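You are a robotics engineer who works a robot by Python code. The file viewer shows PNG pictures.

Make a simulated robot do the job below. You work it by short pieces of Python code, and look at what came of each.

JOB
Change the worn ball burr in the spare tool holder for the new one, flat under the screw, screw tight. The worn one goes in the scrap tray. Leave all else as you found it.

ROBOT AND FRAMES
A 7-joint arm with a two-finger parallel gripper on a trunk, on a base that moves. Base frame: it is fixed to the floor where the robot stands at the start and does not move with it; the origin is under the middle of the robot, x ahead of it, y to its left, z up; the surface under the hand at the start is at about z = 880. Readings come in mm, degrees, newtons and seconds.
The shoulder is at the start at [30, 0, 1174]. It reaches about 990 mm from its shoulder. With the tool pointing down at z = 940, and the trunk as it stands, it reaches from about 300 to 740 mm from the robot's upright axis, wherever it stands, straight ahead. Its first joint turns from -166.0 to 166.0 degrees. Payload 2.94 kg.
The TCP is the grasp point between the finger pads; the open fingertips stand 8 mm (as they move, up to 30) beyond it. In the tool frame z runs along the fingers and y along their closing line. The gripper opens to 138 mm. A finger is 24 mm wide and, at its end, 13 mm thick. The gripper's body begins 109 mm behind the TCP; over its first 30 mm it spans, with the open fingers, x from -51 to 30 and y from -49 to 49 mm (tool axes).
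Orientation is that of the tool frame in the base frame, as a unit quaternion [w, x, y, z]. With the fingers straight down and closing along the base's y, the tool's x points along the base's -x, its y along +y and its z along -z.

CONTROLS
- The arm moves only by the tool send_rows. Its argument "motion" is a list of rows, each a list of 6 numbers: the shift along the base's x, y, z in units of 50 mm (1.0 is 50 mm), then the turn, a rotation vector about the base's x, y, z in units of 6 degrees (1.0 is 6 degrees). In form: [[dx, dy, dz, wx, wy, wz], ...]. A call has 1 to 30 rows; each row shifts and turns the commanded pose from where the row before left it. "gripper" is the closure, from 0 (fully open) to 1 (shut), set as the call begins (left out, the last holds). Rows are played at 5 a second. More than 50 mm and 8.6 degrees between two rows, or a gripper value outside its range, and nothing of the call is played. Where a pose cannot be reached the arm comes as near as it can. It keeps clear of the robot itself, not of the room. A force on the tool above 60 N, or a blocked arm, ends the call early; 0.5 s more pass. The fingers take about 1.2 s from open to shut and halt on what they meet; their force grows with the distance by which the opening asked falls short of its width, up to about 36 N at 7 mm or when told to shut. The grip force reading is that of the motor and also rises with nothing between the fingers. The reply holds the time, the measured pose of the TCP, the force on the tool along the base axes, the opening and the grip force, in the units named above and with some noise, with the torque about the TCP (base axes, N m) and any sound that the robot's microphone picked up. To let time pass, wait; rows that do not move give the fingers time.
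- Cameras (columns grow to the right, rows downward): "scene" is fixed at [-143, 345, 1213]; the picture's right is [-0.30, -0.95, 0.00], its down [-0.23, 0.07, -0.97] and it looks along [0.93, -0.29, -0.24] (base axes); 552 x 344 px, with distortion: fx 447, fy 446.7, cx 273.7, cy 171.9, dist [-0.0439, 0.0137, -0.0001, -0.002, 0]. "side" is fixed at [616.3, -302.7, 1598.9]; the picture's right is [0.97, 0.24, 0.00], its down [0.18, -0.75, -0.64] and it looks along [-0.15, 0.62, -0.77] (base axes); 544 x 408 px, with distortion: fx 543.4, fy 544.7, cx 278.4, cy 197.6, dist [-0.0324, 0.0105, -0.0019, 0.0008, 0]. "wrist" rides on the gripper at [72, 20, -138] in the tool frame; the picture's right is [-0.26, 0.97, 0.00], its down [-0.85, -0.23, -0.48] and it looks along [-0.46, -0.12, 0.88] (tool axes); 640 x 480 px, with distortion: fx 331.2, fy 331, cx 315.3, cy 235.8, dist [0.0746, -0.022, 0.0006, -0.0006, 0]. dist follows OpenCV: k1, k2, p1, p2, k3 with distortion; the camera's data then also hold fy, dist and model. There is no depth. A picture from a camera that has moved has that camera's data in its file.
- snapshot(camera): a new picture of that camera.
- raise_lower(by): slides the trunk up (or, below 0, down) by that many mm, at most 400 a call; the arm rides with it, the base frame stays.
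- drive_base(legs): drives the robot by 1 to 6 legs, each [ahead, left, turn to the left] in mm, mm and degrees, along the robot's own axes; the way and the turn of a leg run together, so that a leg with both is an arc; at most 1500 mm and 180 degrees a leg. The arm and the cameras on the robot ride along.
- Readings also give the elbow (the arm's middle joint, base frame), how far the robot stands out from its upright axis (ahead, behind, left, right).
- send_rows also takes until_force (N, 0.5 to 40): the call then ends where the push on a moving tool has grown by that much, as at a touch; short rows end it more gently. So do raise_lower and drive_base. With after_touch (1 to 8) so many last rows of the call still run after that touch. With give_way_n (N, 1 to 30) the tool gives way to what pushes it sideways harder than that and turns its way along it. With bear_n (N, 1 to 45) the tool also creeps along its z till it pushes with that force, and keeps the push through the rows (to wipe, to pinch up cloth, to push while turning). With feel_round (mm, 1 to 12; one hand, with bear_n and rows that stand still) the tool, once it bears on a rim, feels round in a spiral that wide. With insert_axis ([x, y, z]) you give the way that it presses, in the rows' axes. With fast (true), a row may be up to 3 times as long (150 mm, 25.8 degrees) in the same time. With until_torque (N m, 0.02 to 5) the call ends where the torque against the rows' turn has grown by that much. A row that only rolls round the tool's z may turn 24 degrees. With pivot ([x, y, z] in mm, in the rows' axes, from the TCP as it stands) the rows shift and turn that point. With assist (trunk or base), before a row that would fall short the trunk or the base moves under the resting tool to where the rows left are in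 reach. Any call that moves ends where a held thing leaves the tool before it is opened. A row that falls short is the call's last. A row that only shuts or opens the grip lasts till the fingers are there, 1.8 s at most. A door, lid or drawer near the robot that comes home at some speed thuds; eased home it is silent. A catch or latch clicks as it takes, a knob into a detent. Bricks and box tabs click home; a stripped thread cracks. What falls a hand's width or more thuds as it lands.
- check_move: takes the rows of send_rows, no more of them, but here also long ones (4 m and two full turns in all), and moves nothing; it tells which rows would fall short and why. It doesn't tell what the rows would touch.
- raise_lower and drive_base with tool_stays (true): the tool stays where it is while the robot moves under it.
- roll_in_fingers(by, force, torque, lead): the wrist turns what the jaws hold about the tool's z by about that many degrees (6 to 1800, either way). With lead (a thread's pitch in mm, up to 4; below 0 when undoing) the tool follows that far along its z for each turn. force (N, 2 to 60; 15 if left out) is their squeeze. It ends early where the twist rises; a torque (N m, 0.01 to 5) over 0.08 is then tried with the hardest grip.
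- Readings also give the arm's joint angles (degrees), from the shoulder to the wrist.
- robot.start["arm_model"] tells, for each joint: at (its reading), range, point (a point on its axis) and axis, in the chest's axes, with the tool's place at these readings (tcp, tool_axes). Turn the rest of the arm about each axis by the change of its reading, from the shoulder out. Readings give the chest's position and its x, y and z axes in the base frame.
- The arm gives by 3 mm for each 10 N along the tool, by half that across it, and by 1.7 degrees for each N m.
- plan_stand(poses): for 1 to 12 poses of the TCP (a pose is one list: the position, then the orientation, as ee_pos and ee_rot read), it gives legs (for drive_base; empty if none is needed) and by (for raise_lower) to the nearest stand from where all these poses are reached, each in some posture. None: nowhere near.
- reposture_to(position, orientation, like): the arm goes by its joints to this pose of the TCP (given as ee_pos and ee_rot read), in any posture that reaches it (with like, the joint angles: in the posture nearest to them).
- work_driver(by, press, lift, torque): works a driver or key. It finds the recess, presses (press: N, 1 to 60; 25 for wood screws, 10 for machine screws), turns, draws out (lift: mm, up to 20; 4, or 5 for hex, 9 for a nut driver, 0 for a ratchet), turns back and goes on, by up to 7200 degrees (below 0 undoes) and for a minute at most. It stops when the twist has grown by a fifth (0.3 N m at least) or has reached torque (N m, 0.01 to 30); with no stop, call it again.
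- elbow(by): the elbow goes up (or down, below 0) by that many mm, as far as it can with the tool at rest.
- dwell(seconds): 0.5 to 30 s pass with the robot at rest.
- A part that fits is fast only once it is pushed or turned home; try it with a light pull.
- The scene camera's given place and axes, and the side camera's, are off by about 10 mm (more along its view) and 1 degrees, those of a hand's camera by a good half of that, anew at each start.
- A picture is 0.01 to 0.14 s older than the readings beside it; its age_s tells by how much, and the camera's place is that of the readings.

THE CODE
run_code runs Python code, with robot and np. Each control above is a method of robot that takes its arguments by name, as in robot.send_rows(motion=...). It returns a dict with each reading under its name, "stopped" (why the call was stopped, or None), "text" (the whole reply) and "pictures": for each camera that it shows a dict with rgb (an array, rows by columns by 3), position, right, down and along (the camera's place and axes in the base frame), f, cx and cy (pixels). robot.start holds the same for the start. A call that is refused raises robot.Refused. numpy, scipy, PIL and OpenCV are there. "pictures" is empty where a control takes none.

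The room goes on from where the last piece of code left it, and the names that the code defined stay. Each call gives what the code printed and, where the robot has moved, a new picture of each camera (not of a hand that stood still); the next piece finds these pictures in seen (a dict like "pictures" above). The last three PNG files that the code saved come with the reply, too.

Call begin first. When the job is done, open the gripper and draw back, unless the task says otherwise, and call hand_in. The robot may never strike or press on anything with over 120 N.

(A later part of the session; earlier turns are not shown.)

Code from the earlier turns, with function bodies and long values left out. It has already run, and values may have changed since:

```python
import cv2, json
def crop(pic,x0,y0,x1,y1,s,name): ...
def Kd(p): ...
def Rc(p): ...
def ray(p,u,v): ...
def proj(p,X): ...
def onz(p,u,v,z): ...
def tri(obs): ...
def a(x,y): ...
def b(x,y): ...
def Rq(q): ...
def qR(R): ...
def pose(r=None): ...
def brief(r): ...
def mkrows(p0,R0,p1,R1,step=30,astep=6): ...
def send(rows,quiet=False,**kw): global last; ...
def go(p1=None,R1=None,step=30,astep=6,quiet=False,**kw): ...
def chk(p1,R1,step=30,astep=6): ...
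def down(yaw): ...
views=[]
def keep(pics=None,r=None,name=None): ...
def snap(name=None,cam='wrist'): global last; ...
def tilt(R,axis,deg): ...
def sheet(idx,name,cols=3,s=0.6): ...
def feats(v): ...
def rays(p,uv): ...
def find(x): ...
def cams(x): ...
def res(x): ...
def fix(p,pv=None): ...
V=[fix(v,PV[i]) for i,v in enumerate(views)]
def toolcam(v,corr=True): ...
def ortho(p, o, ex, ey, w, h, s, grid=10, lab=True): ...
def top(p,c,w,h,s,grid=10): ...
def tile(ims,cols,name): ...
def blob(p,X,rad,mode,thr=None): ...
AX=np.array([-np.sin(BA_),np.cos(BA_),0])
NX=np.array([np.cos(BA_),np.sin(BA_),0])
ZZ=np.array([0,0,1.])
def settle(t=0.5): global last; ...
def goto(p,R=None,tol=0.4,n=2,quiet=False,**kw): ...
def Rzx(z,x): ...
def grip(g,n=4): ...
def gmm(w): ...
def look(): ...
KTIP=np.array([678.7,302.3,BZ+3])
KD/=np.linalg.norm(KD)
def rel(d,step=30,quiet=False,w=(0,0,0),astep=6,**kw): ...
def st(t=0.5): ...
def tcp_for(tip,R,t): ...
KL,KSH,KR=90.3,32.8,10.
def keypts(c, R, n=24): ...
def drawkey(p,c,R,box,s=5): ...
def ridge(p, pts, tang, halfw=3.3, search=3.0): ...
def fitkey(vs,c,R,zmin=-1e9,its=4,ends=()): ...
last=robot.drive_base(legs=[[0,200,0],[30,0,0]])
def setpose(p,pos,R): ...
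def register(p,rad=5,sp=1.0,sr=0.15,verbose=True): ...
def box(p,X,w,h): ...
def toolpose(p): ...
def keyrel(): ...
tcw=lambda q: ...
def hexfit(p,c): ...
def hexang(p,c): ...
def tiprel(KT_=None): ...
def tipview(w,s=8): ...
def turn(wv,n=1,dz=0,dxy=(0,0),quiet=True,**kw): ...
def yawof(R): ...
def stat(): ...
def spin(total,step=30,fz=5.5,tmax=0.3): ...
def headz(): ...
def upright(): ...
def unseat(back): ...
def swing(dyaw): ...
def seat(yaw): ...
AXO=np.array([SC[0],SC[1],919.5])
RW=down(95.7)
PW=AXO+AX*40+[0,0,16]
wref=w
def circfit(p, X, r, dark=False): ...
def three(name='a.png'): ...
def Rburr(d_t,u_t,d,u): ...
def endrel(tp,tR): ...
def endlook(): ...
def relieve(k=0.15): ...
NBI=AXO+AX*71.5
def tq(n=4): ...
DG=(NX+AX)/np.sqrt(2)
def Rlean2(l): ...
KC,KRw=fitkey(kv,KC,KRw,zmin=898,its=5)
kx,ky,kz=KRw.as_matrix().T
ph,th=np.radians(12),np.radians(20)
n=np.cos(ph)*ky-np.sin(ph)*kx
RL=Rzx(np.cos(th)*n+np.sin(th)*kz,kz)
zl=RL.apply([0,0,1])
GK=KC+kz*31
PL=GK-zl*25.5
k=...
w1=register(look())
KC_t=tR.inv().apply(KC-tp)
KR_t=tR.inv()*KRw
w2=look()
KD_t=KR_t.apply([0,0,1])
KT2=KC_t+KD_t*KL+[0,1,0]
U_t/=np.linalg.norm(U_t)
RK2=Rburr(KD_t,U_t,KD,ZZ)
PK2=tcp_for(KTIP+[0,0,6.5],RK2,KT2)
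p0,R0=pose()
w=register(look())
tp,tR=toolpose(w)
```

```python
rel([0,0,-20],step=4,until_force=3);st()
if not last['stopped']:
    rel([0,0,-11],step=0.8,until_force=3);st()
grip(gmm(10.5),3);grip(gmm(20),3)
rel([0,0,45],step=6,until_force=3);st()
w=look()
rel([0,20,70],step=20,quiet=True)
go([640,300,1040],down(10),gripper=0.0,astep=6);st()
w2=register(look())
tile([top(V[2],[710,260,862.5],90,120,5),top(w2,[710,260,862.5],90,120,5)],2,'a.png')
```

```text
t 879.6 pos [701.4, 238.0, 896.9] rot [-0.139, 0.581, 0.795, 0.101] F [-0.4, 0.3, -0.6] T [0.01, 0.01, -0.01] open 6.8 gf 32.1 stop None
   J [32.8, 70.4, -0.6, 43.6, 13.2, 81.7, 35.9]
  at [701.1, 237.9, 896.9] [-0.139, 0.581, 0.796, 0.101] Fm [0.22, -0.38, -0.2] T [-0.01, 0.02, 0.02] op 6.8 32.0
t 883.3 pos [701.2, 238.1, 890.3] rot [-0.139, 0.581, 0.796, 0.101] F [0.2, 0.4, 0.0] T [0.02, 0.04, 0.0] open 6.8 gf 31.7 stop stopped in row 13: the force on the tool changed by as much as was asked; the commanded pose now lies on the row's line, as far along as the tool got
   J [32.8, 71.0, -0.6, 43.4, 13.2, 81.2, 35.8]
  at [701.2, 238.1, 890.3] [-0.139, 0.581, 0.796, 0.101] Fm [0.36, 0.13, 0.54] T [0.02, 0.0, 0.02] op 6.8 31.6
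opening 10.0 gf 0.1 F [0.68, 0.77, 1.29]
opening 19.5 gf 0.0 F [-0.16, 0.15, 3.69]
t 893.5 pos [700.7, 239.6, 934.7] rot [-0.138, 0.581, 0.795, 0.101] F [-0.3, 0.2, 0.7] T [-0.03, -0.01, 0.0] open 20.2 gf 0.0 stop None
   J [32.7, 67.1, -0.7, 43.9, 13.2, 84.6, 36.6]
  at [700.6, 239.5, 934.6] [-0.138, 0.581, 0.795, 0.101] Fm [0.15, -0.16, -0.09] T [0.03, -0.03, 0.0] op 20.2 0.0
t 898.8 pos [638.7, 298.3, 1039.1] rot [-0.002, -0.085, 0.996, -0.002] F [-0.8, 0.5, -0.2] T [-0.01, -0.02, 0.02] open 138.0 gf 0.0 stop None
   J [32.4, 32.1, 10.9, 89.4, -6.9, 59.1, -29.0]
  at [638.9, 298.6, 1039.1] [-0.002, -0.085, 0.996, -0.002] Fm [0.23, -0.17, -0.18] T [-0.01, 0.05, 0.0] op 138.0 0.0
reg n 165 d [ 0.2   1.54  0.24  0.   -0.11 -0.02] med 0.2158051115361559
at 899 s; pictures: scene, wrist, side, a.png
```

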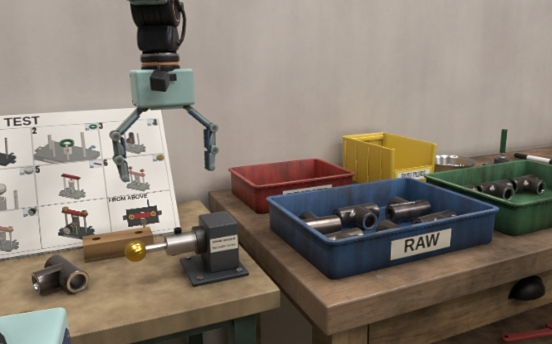

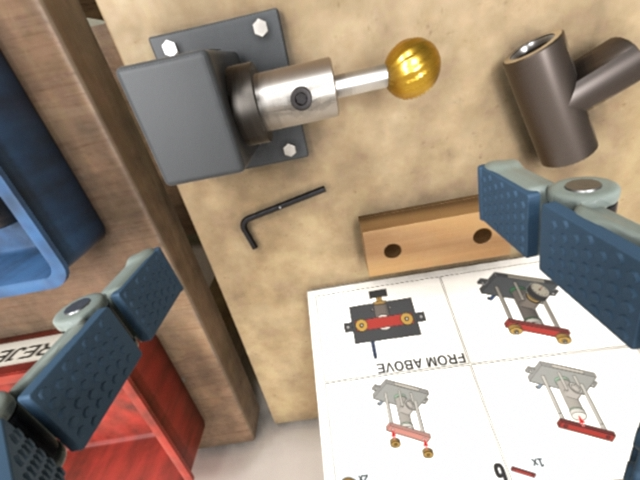

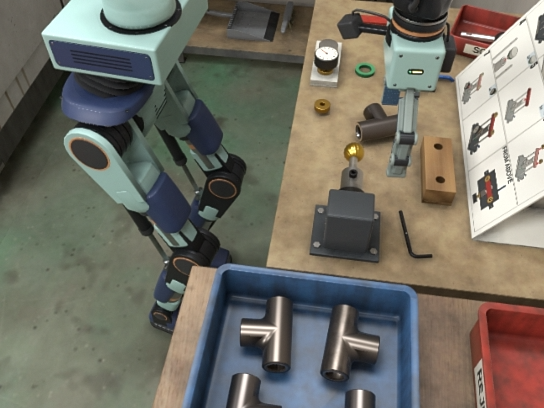

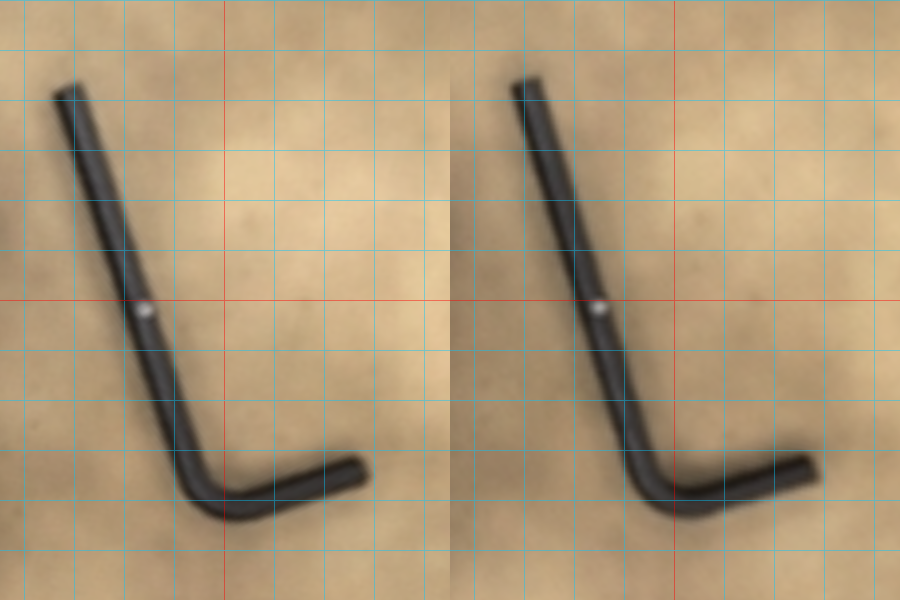

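```python
go(PW+[0,0,80],RW,gripper=gmm(44),astep=7);st()
w=register(look());tp,tR=toolpose(w)
rel(PW+[0,0,30]-tp,w=(RW*tR.inv()).as_rotvec(degrees=True),step=8,until_force=3);st()
wb4=register(look());tp,tR=toolpose(wb4);X0_,r_=circfit(wb4,NBI,17);print('ball before',(X0_-AXO)@AX,(X0_-AXO)@NX)
rel(PW-tp,step=5,until_force=3);st()
w=register(look());tp,tR=toolpose(w);print(tp-PW)
if abs((tp-PW)@NX)>1.0: rel((PW-tp)*0.8,quiet=True);st()
grip(gmm(19),3);grip(1.0,5);st()
w=register(look());tp0,_=toolpose(w)
for k in range(4):
    rel(AX*1.2,step=0.6,quiet=True);st()
    if -np.array(last['mean force'])@AX>9: break
w=register(look());tp1,_=toolpose(w);print('hand moved',(tp1-tp0)@AX,'pull',-np.array(last['mean force'])@AX)
rel(-AX*1.2*(k+1),step=0.8,quiet=True);st()
grip(gmm(20),3);grip(gmm(44),3)
rel([0,0,30],step=6,until_force=3);st()
waf=register(look());X1_,r_=circfit(waf,NBI,17);print('ball after',(X1_-AXO)@AX,(X1_-AXO)@NX)
tile([ortho(q,AXO+AX*30,AX,NX,150,60,6) for q in (wref,wb4,waf)],1,'a.png')
```

```text
t 902.4 pos [590.3, 333.6, 1015.8] rot [-0.001, 0.742, -0.67, -0.001] F [-0.1, 0.5, 0.1] T [0.02, 0.03, 0.03] open 43.6 gf 0.1 stop None
   J [48.2, 28.6, 31.6, 104.5, -18.3, 52.1, -103.9]
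  at [590.0, 333.4, 1015.3] [-0.001, 0.742, -0.671, -0.001] Fm [-0.09, -0.01, -0.21] T [0.03, 0.03, 0.01] op 43.6 0.2
reg n 81 d [-0.1   0.52  0.06 -0.07 -0.06 -0.07] med 0.37100986003170533
t 905.3 pos [587.3, 331.8, 965.0] rot [-0.001, 0.742, -0.671, -0.001] F [0.3, -0.5, -0.2] T [0.01, 0.02, 0.0] open 43.6 gf 0.2 stop None
   J [46.4, 33.3, 28.9, 106.7, -21.5, 45.6, -101.7]
  at [587.2, 331.6, 965.1] [-0.001, 0.742, -0.671, -0.001] Fm [0.32, -0.33, 0.08] T [-0.02, 0.0, 0.0] op 43.6 0.1
reg n 46 d [-0.    0.39  0.48  0.02 -0.06  0.01] med 0.5127577112937018
ball before 70.80984154429544 -0.23787600607247164
t 907.4 pos [589.2, 335.9, 937.2] rot [-0.001, 0.743, -0.67, -0.002] F [-0.5, 0.6, -0.1] T [0.01, -0.01, -0.01] open 43.6 gf 0.1 stop None
   J [44.6, 36.2, 27.2, 107.3, -23.4, 42.3, -99.7]
  at [589.1, 335.9, 937.1] [-0.001, 0.742, -0.67, -0.001] Fm [0.0, 0.14, -0.19] T [0.01, -0.01, 0.01] op 43.6 0.1
reg n 34 d [ 0.9   0.   -0.5   0.04  0.02  0.03] med 0.39714980789918286
[0.19 1.58 1.29]
opening 18.3 gf 0.0 F [0.34, -0.15, -0.39]
opening 13.2 gf 35.8 F [-0.21, 0.1, -0.31]
  at [589.0, 335.8, 937.0] [0.001, 0.74, -0.672, -0.001] Fm [0.08, 0.15, 0.19] T [-0.01, -0.03, -0.01] op 13.2 35.9
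reg n 39 d [ 0.57  0.12  1.21  0.02 -0.04 -0.1 ] med 0.4815619625048271
  at [589.2, 335.9, 937.0] [0.002, 0.739, -0.674, -0.001] Fm [-2.27, -1.12, -0.33] T [-0.01, 0.07, -0.01] op 13.2 36.1
  at [589.2, 335.9, 937.0] [0.002, 0.739, -0.674, 0.0] Fm [-2.03, -5.0, -0.02] T [0.03, 0.04, -0.03] op 13.2 35.7
  at [589.0, 336.9, 936.1] [0.003, 0.739, -0.674, -0.002] Fm [-3.86, -3.63, -0.16] T [0.0, 0.05, -0.03] op 13.2 35.8
  at [589.3, 339.0, 936.4] [0.003, 0.738, -0.674, -0.001] Fm [-2.51, -4.26, 0.18] T [-0.05, 0.04, -0.03] op 13.2 36.2
reg n 38 d [-0.28  0.19  1.04  0.02 -0.03 -0.02] med 0.4092252065193378
hand moved 2.4833975691755072 pull 3.98964415617829
  at [590.5, 336.7, 937.2] [0.002, 0.739, -0.673, -0.002] Fm [-3.7, 1.68, 0.05] T [0.02, 0.08, -0.06] op 13.2 35.6
opening 19.4 gf 0.0 F [-0.01, 0.09, 0.05]
opening 43.7 gf 0.0 F [0.48, 0.32, -0.23]
t 923.1 pos [590.5, 335.0, 967.8] rot [0.002, 0.739, -0.673, -0.002] F [-0.1, 1.1, 0.3] T [0.01, 0.01, 0.02] open 43.7 gf 0.0 stop None
   J [45.3, 33.2, 28.5, 106.2, -21.5, 46.3, -100.5]
  at [590.5, 334.9, 967.6] [0.002, 0.739, -0.673, -0.002] Fm [-0.07, 0.17, 0.06] T [-0.01, 0.0, 0.0] op 43.7 0.0
reg n 48 d [ 0.56  0.38  0.09 -0.03 -0.04 -0.13] med 0.39134595054952115
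ball after 71.58928271314274 0.11205869704314504
at 924 s; pictures: scene, wrist, side, a.png
```

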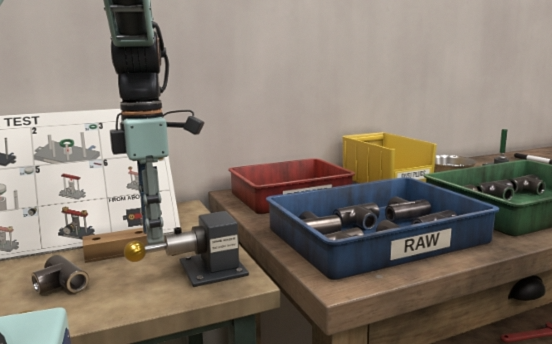

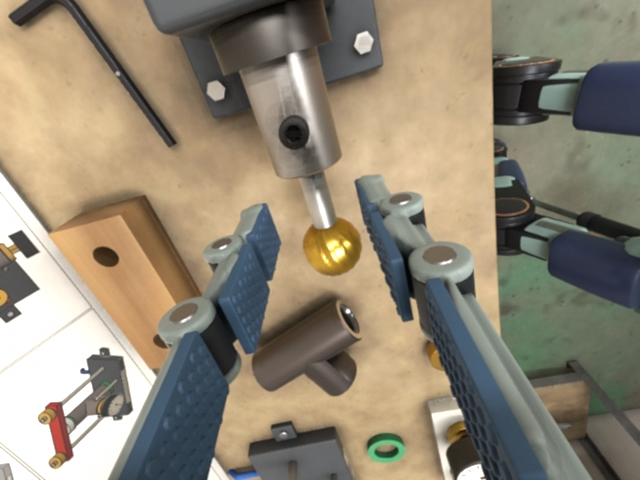

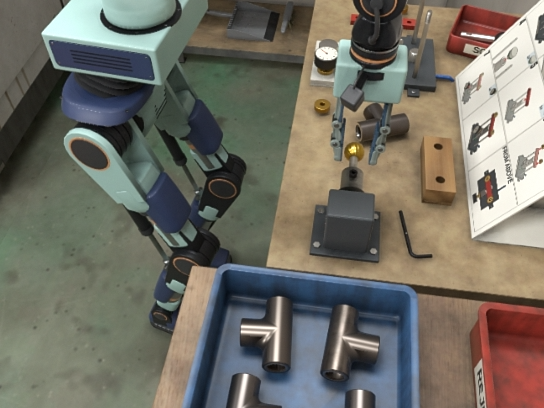

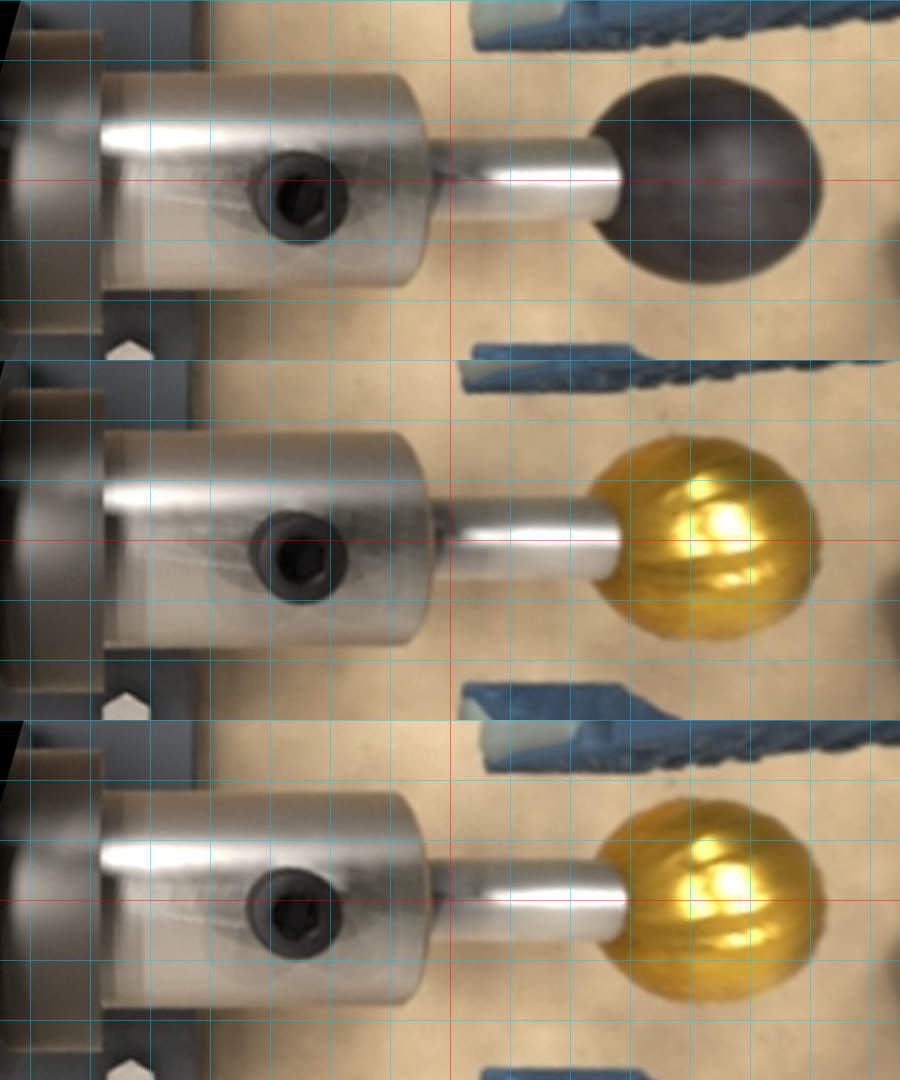

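```python
va,vb=fix(views[-3]),fix(views[-2])
ra,rb=register(va),register(vb)
tile([cv2.resize(q['rgb'][100:330,240:390],None,fx=5,fy=5,interpolation=cv2.INTER_CUBIC) for q in (va,vb)],2,'a.png')
tile([ortho(q,AXO+AX*35+[0,0,7],AX,NX,100,44,12,5) for q in (ra,rb)],1,'b.png')
```

```text
reg n 39 d [ 0.57  0.12  1.21  0.02 -0.04 -0.1 ] med 0.4815619625048271
reg n 38 d [-0.28  0.19  1.04  0.02 -0.03 -0.02] med 0.4092252065193378
at 924 s; pictures: a.png, b.png
```

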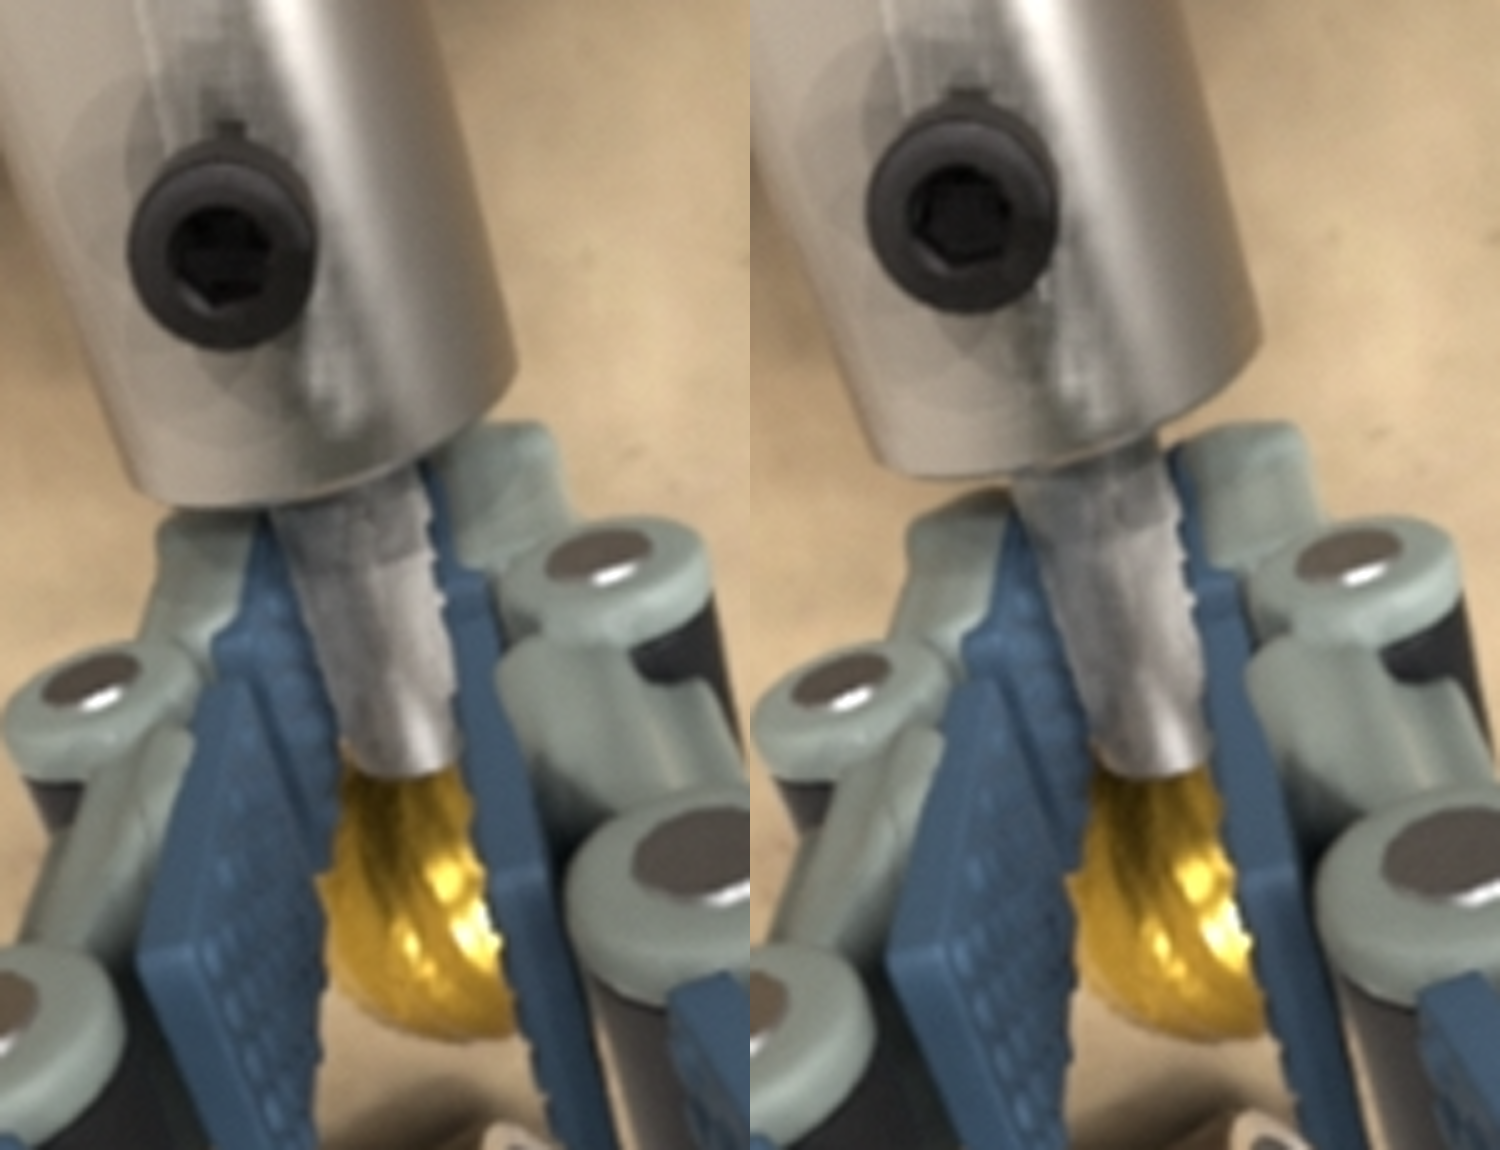

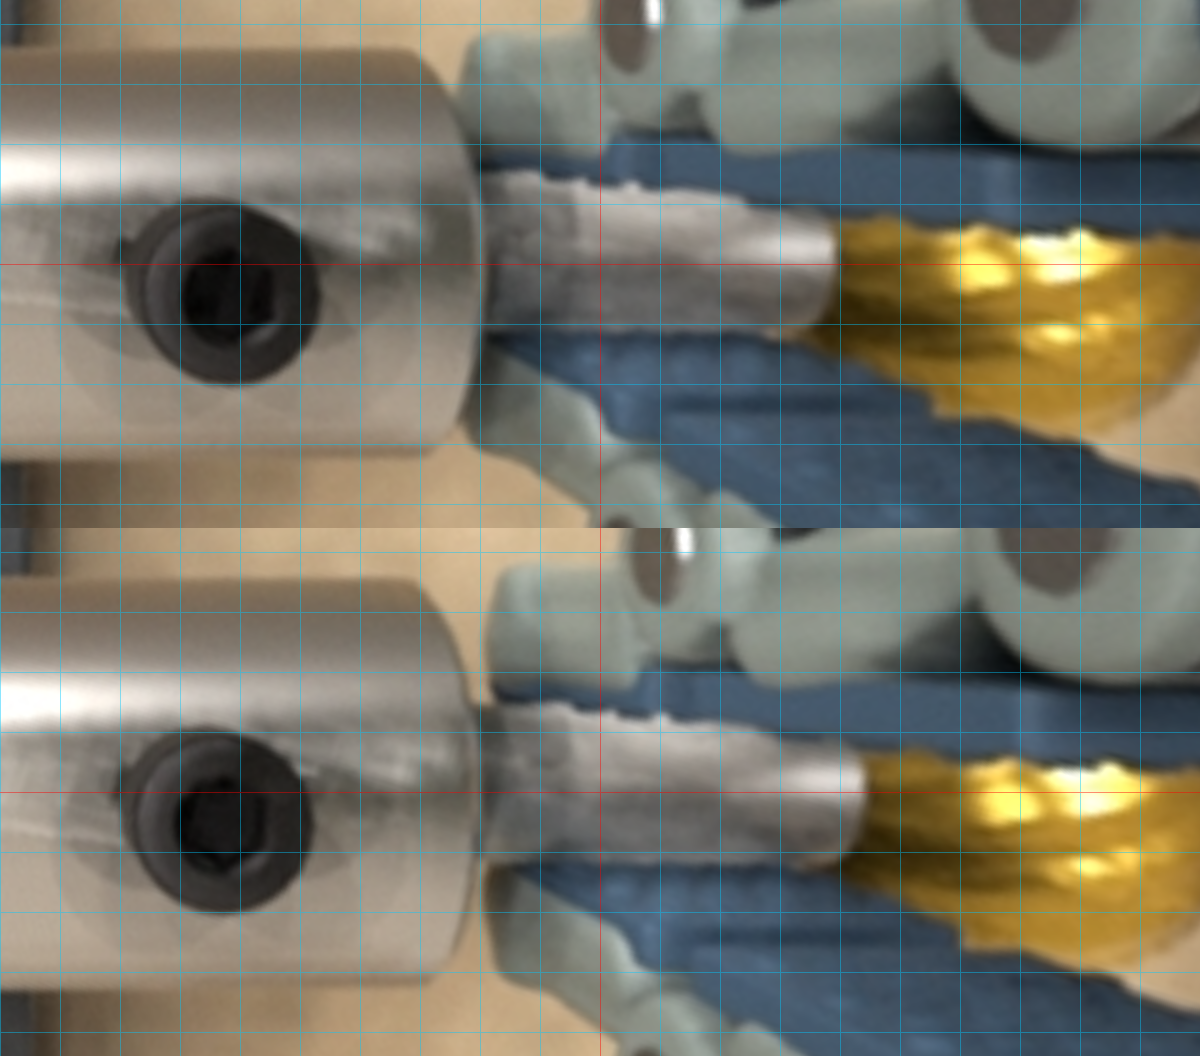

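```python
tp,tR=toolpose(waf)
rel(PW-tp,step=5,until_force=3);st()
w=register(look());tp,tR=toolpose(w);print(tp-PW)
if abs((tp-PW)@NX)>0.8: rel((PW-tp)*0.8,quiet=True);st()
grip(gmm(19),3);grip(1.0,5);st()
def fstat(tag=''):
    settle(1.0);F_=np.array(last['mean force']);w=register(look(),verbose=False);tp,tR=toolpose(w)
    print(tag,'pos along %.2f side %.2f up %.2f'%((tp-PW)@AX,(tp-PW)@NX,(tp-PW)[2]),'F along %.2f side %.2f up %.2f'%(F_@AX,F_@NX,F_[2]),'T',last['ft_torque']);return F_,tp,w
F_,tp0,w=fstat('start')
for k in range(9):
    side=F_-AX*(F_@AX)+[0,0,1.0]
    rel(AX*1.0+np.clip(side*0.12,-0.4,0.4),step=0.5,quiet=True);F_,tp,w=fstat('pull %d'%k)
    if -F_@AX>9: break
npull=k+1
```

```text
t 925.5 pos [588.7, 337.3, 934.7] rot [0.003, 0.739, -0.674, -0.002] F [0.5, 0.1, -1.3] T [-0.02, -0.01, 0.02] open 43.7 gf 0.1 stop None
   J [43.9, 36.4, 26.6, 107.2, -23.6, 42.2, -98.9]
  at [589.1, 336.9, 935.0] [0.003, 0.739, -0.674, -0.002] Fm [-0.24, 0.03, -0.13] T [-0.02, -0.01, 0.01] op 43.7 0.1
reg n 35 d [ 0.19 -0.1   0.71  0.02 -0.05 -0.03] med 0.36560061245333486
[ 0.05  1.02 -0.11]
opening 18.2 gf 0.1 F [-0.39, -0.15, 0.19]
opening 13.6 gf 35.6 F [0.49, 0.29, 0.2]
  at [589.2, 336.9, 934.9] [0.003, 0.739, -0.673, -0.001] Fm [0.27, 0.25, -0.32] T [0.02, -0.03, 0.01] op 13.6 35.9
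start pos along 1.09 side 0.34 up -0.14 F along 0.29 side 0.71 up -0.11 T [0.0, 0.0, 0.02]
pull 0 pos along 1.88 side 0.36 up -0.20 F along -0.34 side 0.50 up 0.12 T [-0.03, 0.0, 0.03]
pull 1 pos along 1.96 side 0.12 up -0.21 F along -1.11 side 2.02 up -0.01 T [-0.01, -0.05, 0.09]
pull 2 pos along 2.05 side 0.24 up -0.26 F along -2.47 side 1.83 up 0.09 T [0.04, -0.01, 0.06]
pull 3 pos along 2.46 side 0.41 up -0.31 F along -3.29 side 0.07 up -0.14 T [-0.01, -0.02, 0.02]
pull 4 pos along 2.36 side 0.28 up -0.38 F along -5.76 side 1.06 up -0.20 T [0.0, -0.01, 0.03]
pull 5 pos along 2.48 side 0.35 up -0.35 F along -7.30 side 0.25 up -0.06 T [-0.02, 0.0, 0.04]
pull 6 pos along 2.60 side 0.36 up -0.41 F along -9.92 side 1.31 up 0.09 T [0.07, 0.02, 0.03]
at 943 s; pictures: scene, wrist, side
```

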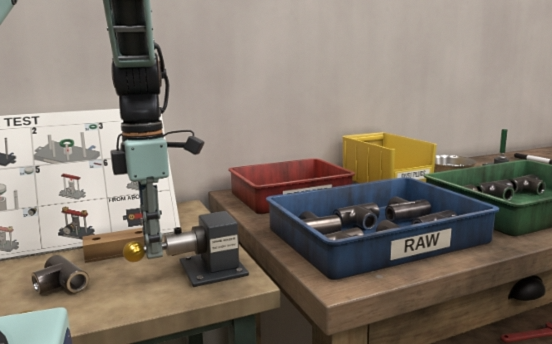

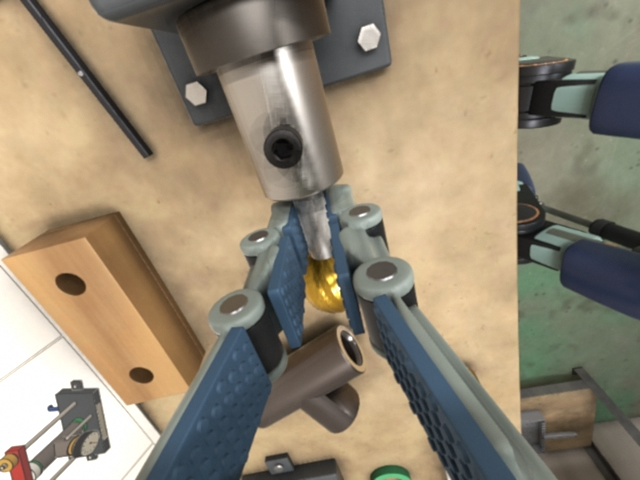

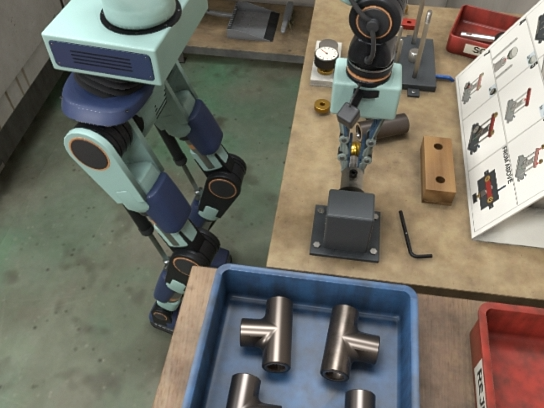

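```python
for k in range(5):
    rel(-AX*1.2,step=0.6,quiet=True);F_,tp,w=fstat('back %d'%k)
    if F_@AX>-0.5: break
rel(-AX*1.0,step=0.5,quiet=True);F_,tp,w=fstat('mid')
def rollnow():
    p0,R0=pose();return float(-np.degrees(np.arcsin(R0.apply([0,0,1])@NX)))
def roll(a):
    p0,R0=pose()
    send([list(map(float,np.r_[0,0,0,AX*a/2/6]))]*2,pivot=list(map(float,R0.apply([0,0,16]))),quiet=True)
    T_=[];F_=[]
    for i in range(3):
        settle();T_.append(last['ft_torque']);F_.append(last['mean force'])
    p0,R0=pose();Tq=(np.mean(T_,0)-np.cross(R0.apply([0,0,16])/1000,np.mean(F_,0)))@AX
    print('roll %.1f  T %.3f F'%(rollnow(),Tq),np.mean(F_,0));return Tq
r0=rollnow();print('r0',r0)
tot=0
for k in range(7):
    tot+=2;T_=roll(2)
    if T_<-0.09: break
rp=rollnow();roll(-tot);tot=0
for k in range(7):
    tot-=2;T_=roll(-2)
    if T_>0.09: break
rm=rollnow();roll(-tot)
print(rp,rm)
```

```text
back 0 pos along 2.46 side 0.39 up -0.38 F along -7.32 side 0.27 up 0.17 T [-0.03, 0.03, 0.03]
back 1 pos along 2.48 side 0.27 up -0.40 F along -5.53 side 0.62 up -0.10 T [-0.01, -0.02, 0.02]
back 2 pos along 2.53 side 0.20 up -0.51 F along -3.26 side -0.37 up -0.18 T [-0.08, 0.02, 0.01]
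back 3 pos along 1.89 side 0.28 up -0.39 F along 1.67 side -2.04 up 0.13 T [-0.06, 0.02, -0.02]
mid pos along 1.77 side 0.57 up -0.20 F along 1.65 side -2.01 up -0.19 T [-0.02, 0.01, -0.05]
r0 0.3320245118500687
roll 2.4  T -0.015 F [-2.92  0.99  0.01]
roll 3.9  T -0.024 F [0.09 0.14 0.08]
roll 6.0  T -0.004 F [-2.17 -1.32  0.66]
roll 8.2  T -0.033 F [-0.71 -2.35 -0.18]
roll 10.1  T -0.054 F [-0.37 -1.15  0.4 ]
roll 11.8  T -0.076 F [-2.27  1.    0.05]
roll 14.2  T -0.091 F [-2.53  0.9  -0.1 ]
roll 0.5  T -0.007 F [-2.68 -0.53  0.14]
roll -1.5  T 0.015 F [-0.85  0.09  0.06]
roll -3.6  T 0.017 F [-1.54  0.76  3.06]
roll -5.7  T 0.004 F [-0.5   0.07 -0.06]
roll -7.5  T -0.004 F [-2.77 -0.97 -0.16]
roll -9.5  T 0.006 F [-2.67  0.59  0.05]
roll -11.3  T 0.005 F [-3.66 -1.23 -0.12]
roll -13.7  T 0.017 F [-2.13 -2.02  0.16]
roll 0.1  T -0.007 F [-1.82  0.48 -0.05]
14.224454970554909 -13.742624718048406
at 985 s; pictures: scene, wrist, side
```

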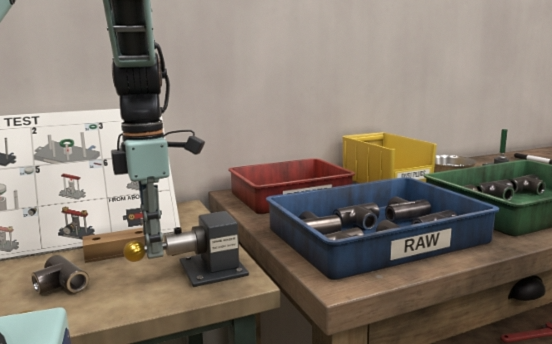

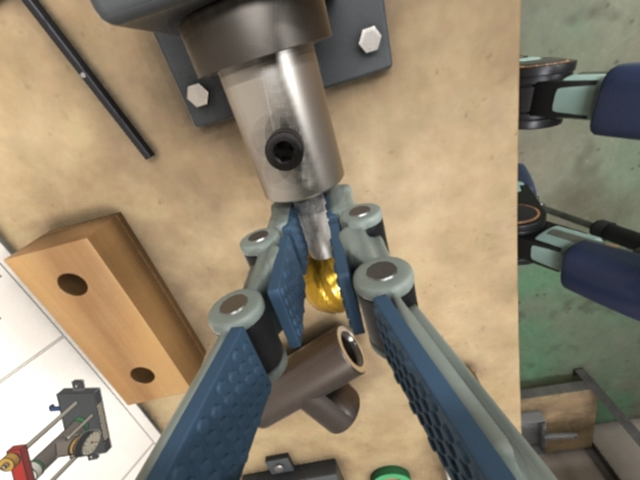

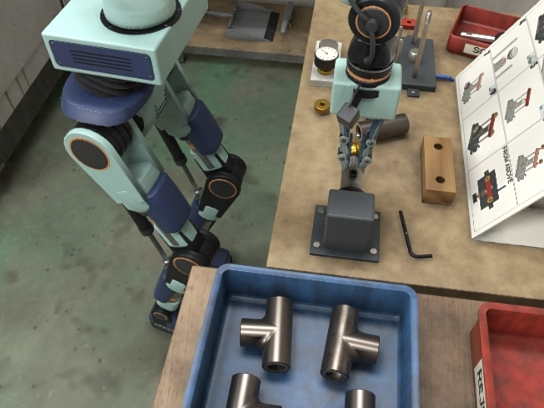

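```python
tot=-10;roll(-5);roll(-5)
for k in range(8):
    tot-=2.5;T_=roll(-2.5)
    if T_>0.14: break
rm=rollnow();wm=look()
n_=int(np.ceil(abs(tot)/6))
for k in range(n_): roll(-tot/n_)
tot=5;roll(5)
for k in range(8):
    tot+=2.5;T_=roll(2.5)
    if T_<-0.14: break
rp=rollnow();wp=look()
n_=int(np.ceil(abs(tot)/6))
for k in range(n_): roll(-tot/n_)
w=look()
print(rp,rm)
tile([cv2.resize(q['rgb'][180:330,270:370],None,fx=4.5,fy=4.5,interpolation=cv2.INTER_CUBIC) for q in (va,wm,wp,w)],4,'a.png')
```

```text
roll -4.9  T 0.009 F [-1.01  0.07 -0.2 ]
roll -9.7  T 0.002 F [-2.51 -1.03  0.16]
roll -12.0  T -0.002 F [-2.74  0.45 -0.04]
roll -14.6  T 0.006 F [-1.31 -0.01  0.16]
roll -17.2  T 0.027 F [-3.83 -1.32 -0.08]
roll -19.7  T 0.070 F [-2.84 -0.42 -0.05]
roll -21.8  T 0.084 F [-2.71  0.26 -0.24]
roll -24.6  T 0.105 F [-1.18 -0.17 -0.05]
roll -26.9  T 0.086 F [-3.15 -0.09  0.16]
roll -29.4  T 0.120 F [-0.93  0.3   0.2 ]
roll -23.6  T 0.013 F [-0.84 -0.47  0.18]
roll -17.9  T 0.003 F [-2.21 -0.05  0.19]
roll -11.5  T 0.011 F [-3.28 -0.9  -0.1 ]
roll -5.9  T -0.004 F [-2.58  0.35 -0.07]
roll 0.7  T -0.024 F [-3.34 -0.9  -0.01]
roll 5.3  T -0.046 F [-3.01  0.34 -0.09]
roll 7.7  T -0.124 F [-3.15  0.09  0.04]
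roll 10.2  T -0.119 F [-4.15  0.49 -0.11]
roll 12.8  T -0.177 F [-3.21  1.77 -0.13]
roll 8.7  T -0.022 F [-3.21  1.44  0.14]
roll 4.5  T -0.016 F [-4.09 -1.18  0.07]
roll 0.6  T 0.004 F [-4.06  0.81  0.05]
12.750677586924228 -29.446552334258598
at 1034 s; pictures: scene, wrist, side, a.png
```

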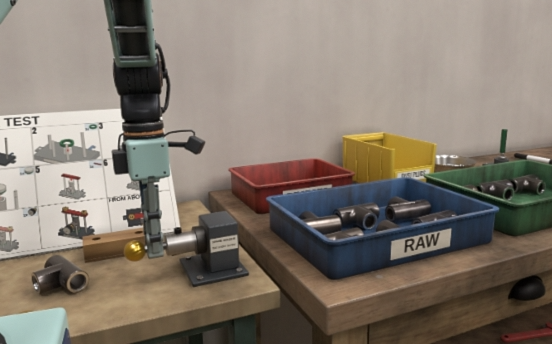

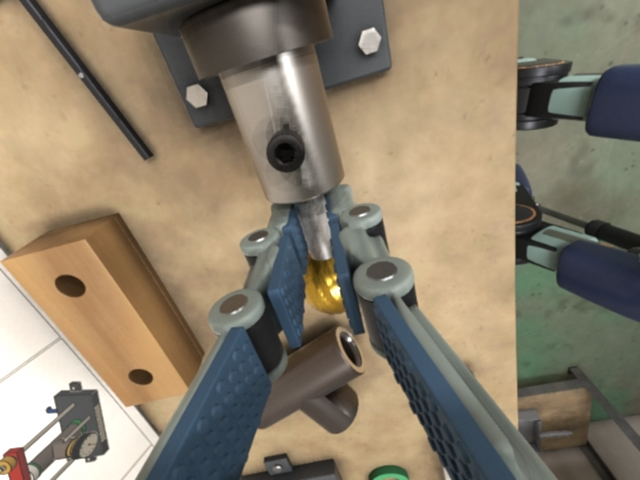

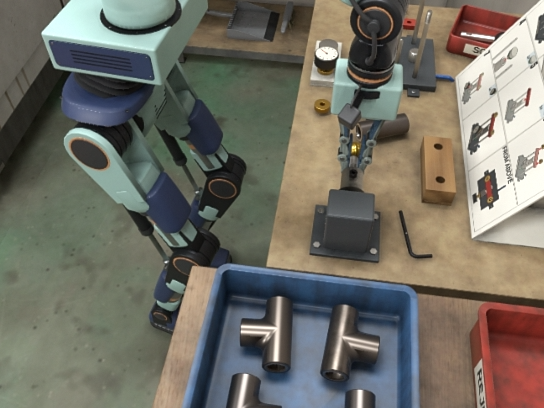

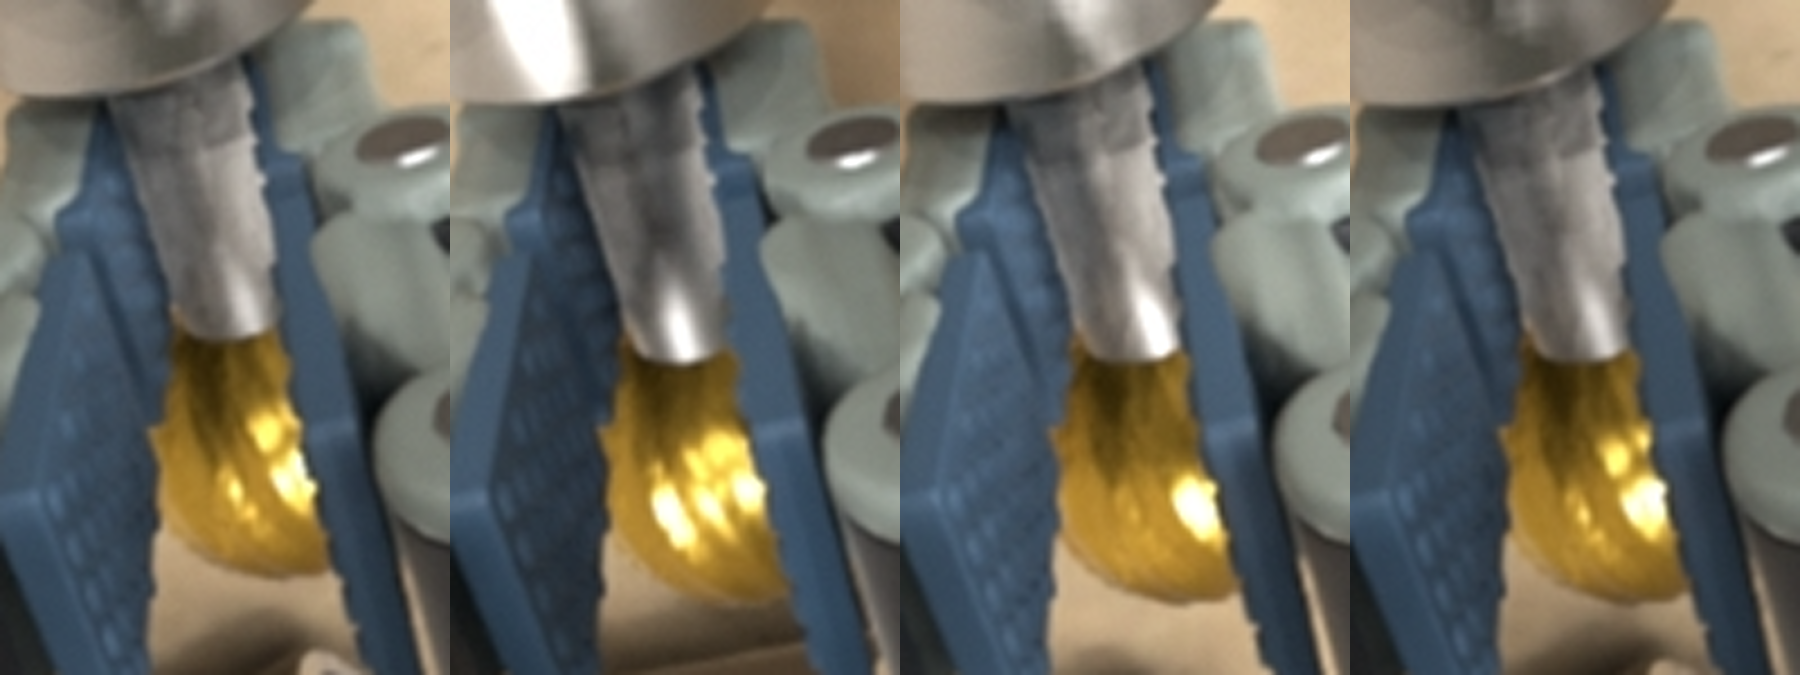

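```python
def nullF(n=2):
    for i in range(n):
        settle(1.0);F_=np.array(last['mean force'])
        if np.linalg.norm(F_[:2])<1.2: break
        rel(np.clip(F_*0.25,-0.8,0.8)*[1,1,0.5],quiet=True)
    settle(1.0);print('F',last['mean force'])
nullF(3)
def sweep(sg,lim=0.05,stp=1.5,nmax=18):
    out=[];hit=0
    for k in range(nmax):
        T_=roll(sg*stp);out.append((rollnow(),T_))
        hit=hit+1 if -sg*T_>0.04 else 0
        if -sg*T_>lim+0.025 or hit>=2: break
    return np.array(out)
o1=sweep(1)
roll(-6);roll(-6);roll(-4);nullF(1)
o2=sweep(-1)
roll(6);roll(6);roll(5);nullF(1)
o3=sweep(1)
```

```text
F [0.11, 0.69, -0.02]
roll 1.6  T -0.003 F [ 0.13  0.13 -0.54]
roll 3.4  T -0.008 F [ 0.06  0.08 -0.34]
roll 4.9  T -0.011 F [-0.27 -0.67 -2.8 ]
roll 6.2  T -0.028 F [ 0.14  0.31 -0.78]
roll 7.7  T -0.012 F [ 0.1   0.23 -0.  ]
roll 9.2  T -0.061 F [-0.01 -0.16  0.06]
roll 10.7  T -0.101 F [-2.63 -0.6  -0.11]
roll 5.1  T -0.015 F [-2.01 -0.51 -2.92]
roll -1.0  T 0.001 F [-1.31  0.02 -0.5 ]
roll -5.0  T 0.014 F [ 0.23 -0.12 -0.07]
F [0.37, -0.12, 0.1]
roll -6.5  T 0.003 F [-0.35 -0.03  0.09]
roll -7.9  T 0.011 F [ 0.02  0.07 -0.17]
roll -9.5  T 0.007 F [-0.84  0.27  0.23]
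roll -11.1  T 0.008 F [-0.8  -0.21 -2.46]
roll -12.6  T 0.007 F [-1.23  0.35 -0.01]
roll -14.0  T -0.019 F [-1.85 -0.15 -0.04]
roll -15.6  T 0.007 F [-2.24 -1.49  0.06]
roll -17.0  T 0.025 F [-1.36  0.3  -0.22]
roll -18.5  T 0.029 F [-1.52  0.03  0.2 ]
roll -20.1  T 0.034 F [-1.4   0.09  0.01]
roll -21.6  T 0.049 F [-1.36 -0.08  0.01]
roll -23.1  T 0.076 F [-1.24 -0.06  0.26]
roll -17.3  T 0.018 F [-0.77  0.06  0.09]
roll -11.5  T 0.016 F [ 0.05 -0.04 -0.29]
roll -6.0  T -0.017 F [-0.43 -0.1  -1.11]
F [-0.31, -0.04, -0.63]
roll -4.5  T -0.008 F [-1.39 -0.51 -0.79]
roll -3.3  T 0.016 F [-0.56  0.48 -0.75]
roll -1.9  T -0.004 F [-0.05 -0.16  0.1 ]
roll -0.1  T 0.010 F [ 0.1  -0.09  0.04]
roll 1.5  T -0.004 F [0.37 0.04 0.05]
roll 2.8  T -0.007 F [-0.26 -0.02 -0.97]
roll 4.1  T -0.002 F [ 0.34  0.29 -0.01]
roll 5.9  T -0.014 F [0.69 0.89 0.17]
roll 7.1  T -0.017 F [ 2.71 -0.06  0.21]
roll 8.8  T -0.025 F [-0.26 -0.32  0.01]
roll 10.1  T -0.069 F [ 0.05  0.17 -0.18]
roll 11.9  T -0.133 F [-2.46 -0.91 -2.85]
at 1124 s; pictures: scene, wrist, side
```

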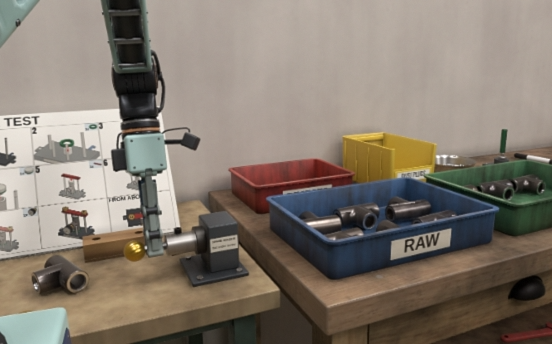

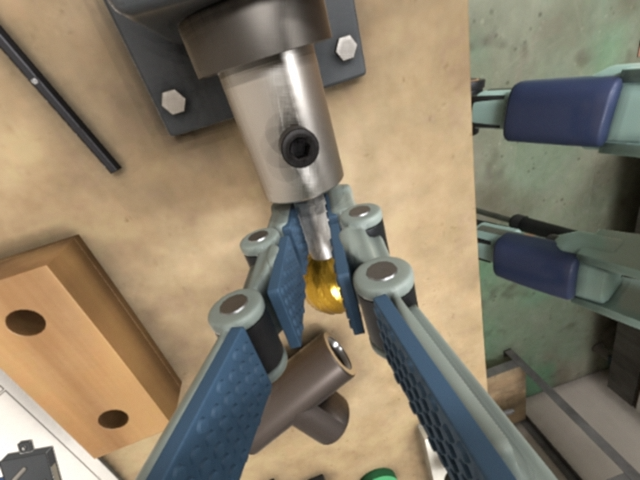

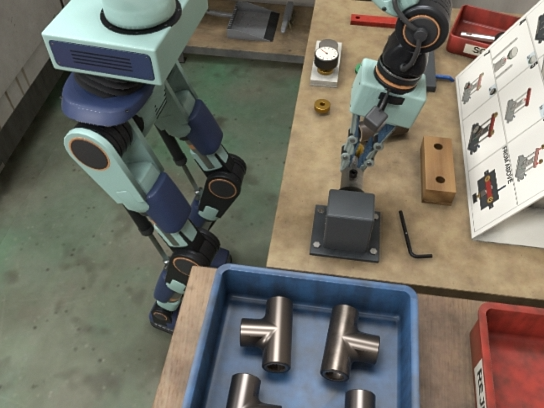

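```python
roll(-6);roll(-6);roll(-5-rollnow());nullF(2)
F_,tp,w=fstat('centred')
for k in range(7):
    side=F_-AX*(F_@AX)
    rel(-AX*1.0+np.clip(side*0.15,-0.4,0.4),step=0.5,quiet=True);F_,tp,w=fstat('home %d'%k)
    if F_@AX>5.5: break
print('roll',rollnow())
rel(AX*0.7,step=0.5,quiet=True);F_,tp,w=fstat('eased')
grip(gmm(19),3);grip(gmm(44),3)
rel([0,0,45],step=6,until_force=3);st()
fv=[register(look())]
go([600,330,1020],down(40),gripper=0.0,astep=7);st();fv.append(register(look()))
go([560,320,1030],down(0),astep=7);st();fv.append(register(look()))
go([600,340,1030],down(-60),astep=7);st();fv.append(register(look()))
def ballpos(vs,dark):
    o=[]
    for p in vs:
        X,r_=circfit(p,NBI,17,dark);X,r_=circfit(p,X,17,dark);o.append((p,*proj(p,X)[0]))
    X,e_=tri(o);d=X-AXO;print('along %.2f side %.2f up %.2f'%(d@AX,d@NX,d[2]),e_)
print('worn at start');ballpos([V[i] for i in (0,1,3,4,5,6,7,8,11,12)],True)
print('new now');ballpos(fv,False)
tile([ortho(V[0],AXO+AX*30,AX,NX,150,60,6),ortho(fv[2],AXO+AX*30,AX,NX,150,60,6),ortho(fv[0],AXO+AX*30,AX,NX,150,60,6)],1,'a.png')
```

```text
roll 6.2  T 0.002 F [-0.12  0.79 -0.19]
roll -0.1  T -0.003 F [0.13 0.19 0.25]
roll -5.0  T 0.021 F [-0.21  0.07 -0.06]
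F [-0.35, 0.14, 0.1]
centred pos along 1.42 side -1.25 up -0.38 F along -0.05 side -0.21 up 0.43 T [-0.05, 0.01, 0.01]
home 0 pos along 0.48 side -1.70 up -0.21 F along -0.39 side 0.37 up 0.02 T [-0.08, -0.02, 0.04]
home 1 pos along 0.49 side -1.52 up 0.19 F along -0.12 side -0.06 up 0.08 T [-0.09, 0.02, -0.03]
home 2 pos along -0.25 side -1.41 up 0.13 F along 1.68 side 0.34 up -0.27 T [-0.01, -0.01, 0.08]
home 3 pos along -0.22 side -1.22 up -0.19 F along 3.93 side -0.68 up -0.01 T [0.04, 0.03, -0.03]
home 4 pos along -0.39 side -1.41 up 0.19 F along 4.91 side 0.14 up -1.94 T [0.09, 0.0, 0.01]
home 5 pos along -0.25 side -1.40 up 0.03 F along 6.91 side -0.13 up -0.48 T [0.04, -0.02, 0.05]
roll -5.120297762588749
eased pos along -0.32 side -1.19 up 0.04 F along 5.11 side 0.08 up -0.67 T [0.04, 0.02, 0.01]
opening 18.3 gf 0.1 F [-0.1, -0.66, -0.01]
opening 43.8 gf 0.0 F [0.14, -0.54, 0.04]
t 1151.9 pos [587.2, 331.8, 979.8] rot [-0.033, 0.741, -0.67, 0.032] F [0.5, 0.5, 0.1] T [0.01, 0.03, -0.01] open 43.8 gf 0.0 stop None
   J [50.0, 29.2, 30.6, 111.0, -18.9, 40.1, -104.5]
  at [587.1, 331.9, 980.1] [-0.033, 0.741, -0.67, 0.032] Fm [-0.13, -0.06, 0.3] T [-0.01, 0.05, 0.0] op 43.8 0.1
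reg n 70 d [ 0.7  -0.05 -0.62  0.09 -0.04  0.  ] med 0.39565947527499645
t 1154.5 pos [601.6, 329.5, 1020.3] rot [0.0, -0.337, 0.941, 0.001] F [-0.2, -0.9, 0.4] T [-0.01, 0.0, 0.01] open 138.0 gf 0.0 stop None
   J [36.8, 27.4, 17.2, 101.7, -9.7, 52.3, -54.7]
  at [602.0, 330.0, 1019.9] [0.001, -0.34, 0.94, 0.002] Fm [0.16, -0.19, -0.18] T [0.02, 0.01, 0.02] op 138.0 0.1
reg n 158 d [ 0.34  0.77 -0.08  0.02  0.1  -0.01] med 0.16989391894108508
t 1156.6 pos [558.8, 319.1, 1029.4] rot [0.0, -0.001, 1.0, 0.002] F [-0.2, 0.3, -0.1] T [0.01, 0.02, 0.01] open 138.0 gf 0.1 stop None
   J [33.8, 21.4, 8.5, 108.3, -3.9, 50.6, -23.2]
  at [558.7, 319.1, 1029.3] [0.001, -0.001, 1.0, 0.002] Fm [0.17, 0.02, -0.05] T [0.03, 0.02, -0.03] op 138.0 0.0
reg n 156 d [ 0.54  1.19 -0.28  0.01 -0.02 -0.01] med 0.1602519805336442
t 1159.2 pos [598.5, 341.3, 1030.4] rot [-0.003, 0.502, 0.865, -0.001] F [0.1, 0.1, -0.2] T [0.01, 0.01, 0.03] open 138.0 gf 0.0 stop None
   J [19.5, 24.9, -3.4, 102.3, 1.9, 53.0, 37.1]
  at [598.6, 340.8, 1030.3] [-0.002, 0.501, 0.865, 0.0] Fm [-0.28, 0.07, 0.16] T [0.01, -0.03, 0.0] op 138.0 0.1
reg n 93 d [-0.33  0.3  -0.22 -0.04 -0.02 -0.1 ] med 0.25544172364755013
worn at start
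along 71.74 side -0.20 up -1.52 [0.13, 0.1, 0.26, 0.01, 0.16, 0.04, 0.12, 0.08, 0.08, 0.13]
new now
along 71.60 side 0.22 up -1.48 [0.21, 0.02, 0.23, 0.03]
at 1160 s; pictures: scene, wrist, side, a.png
```

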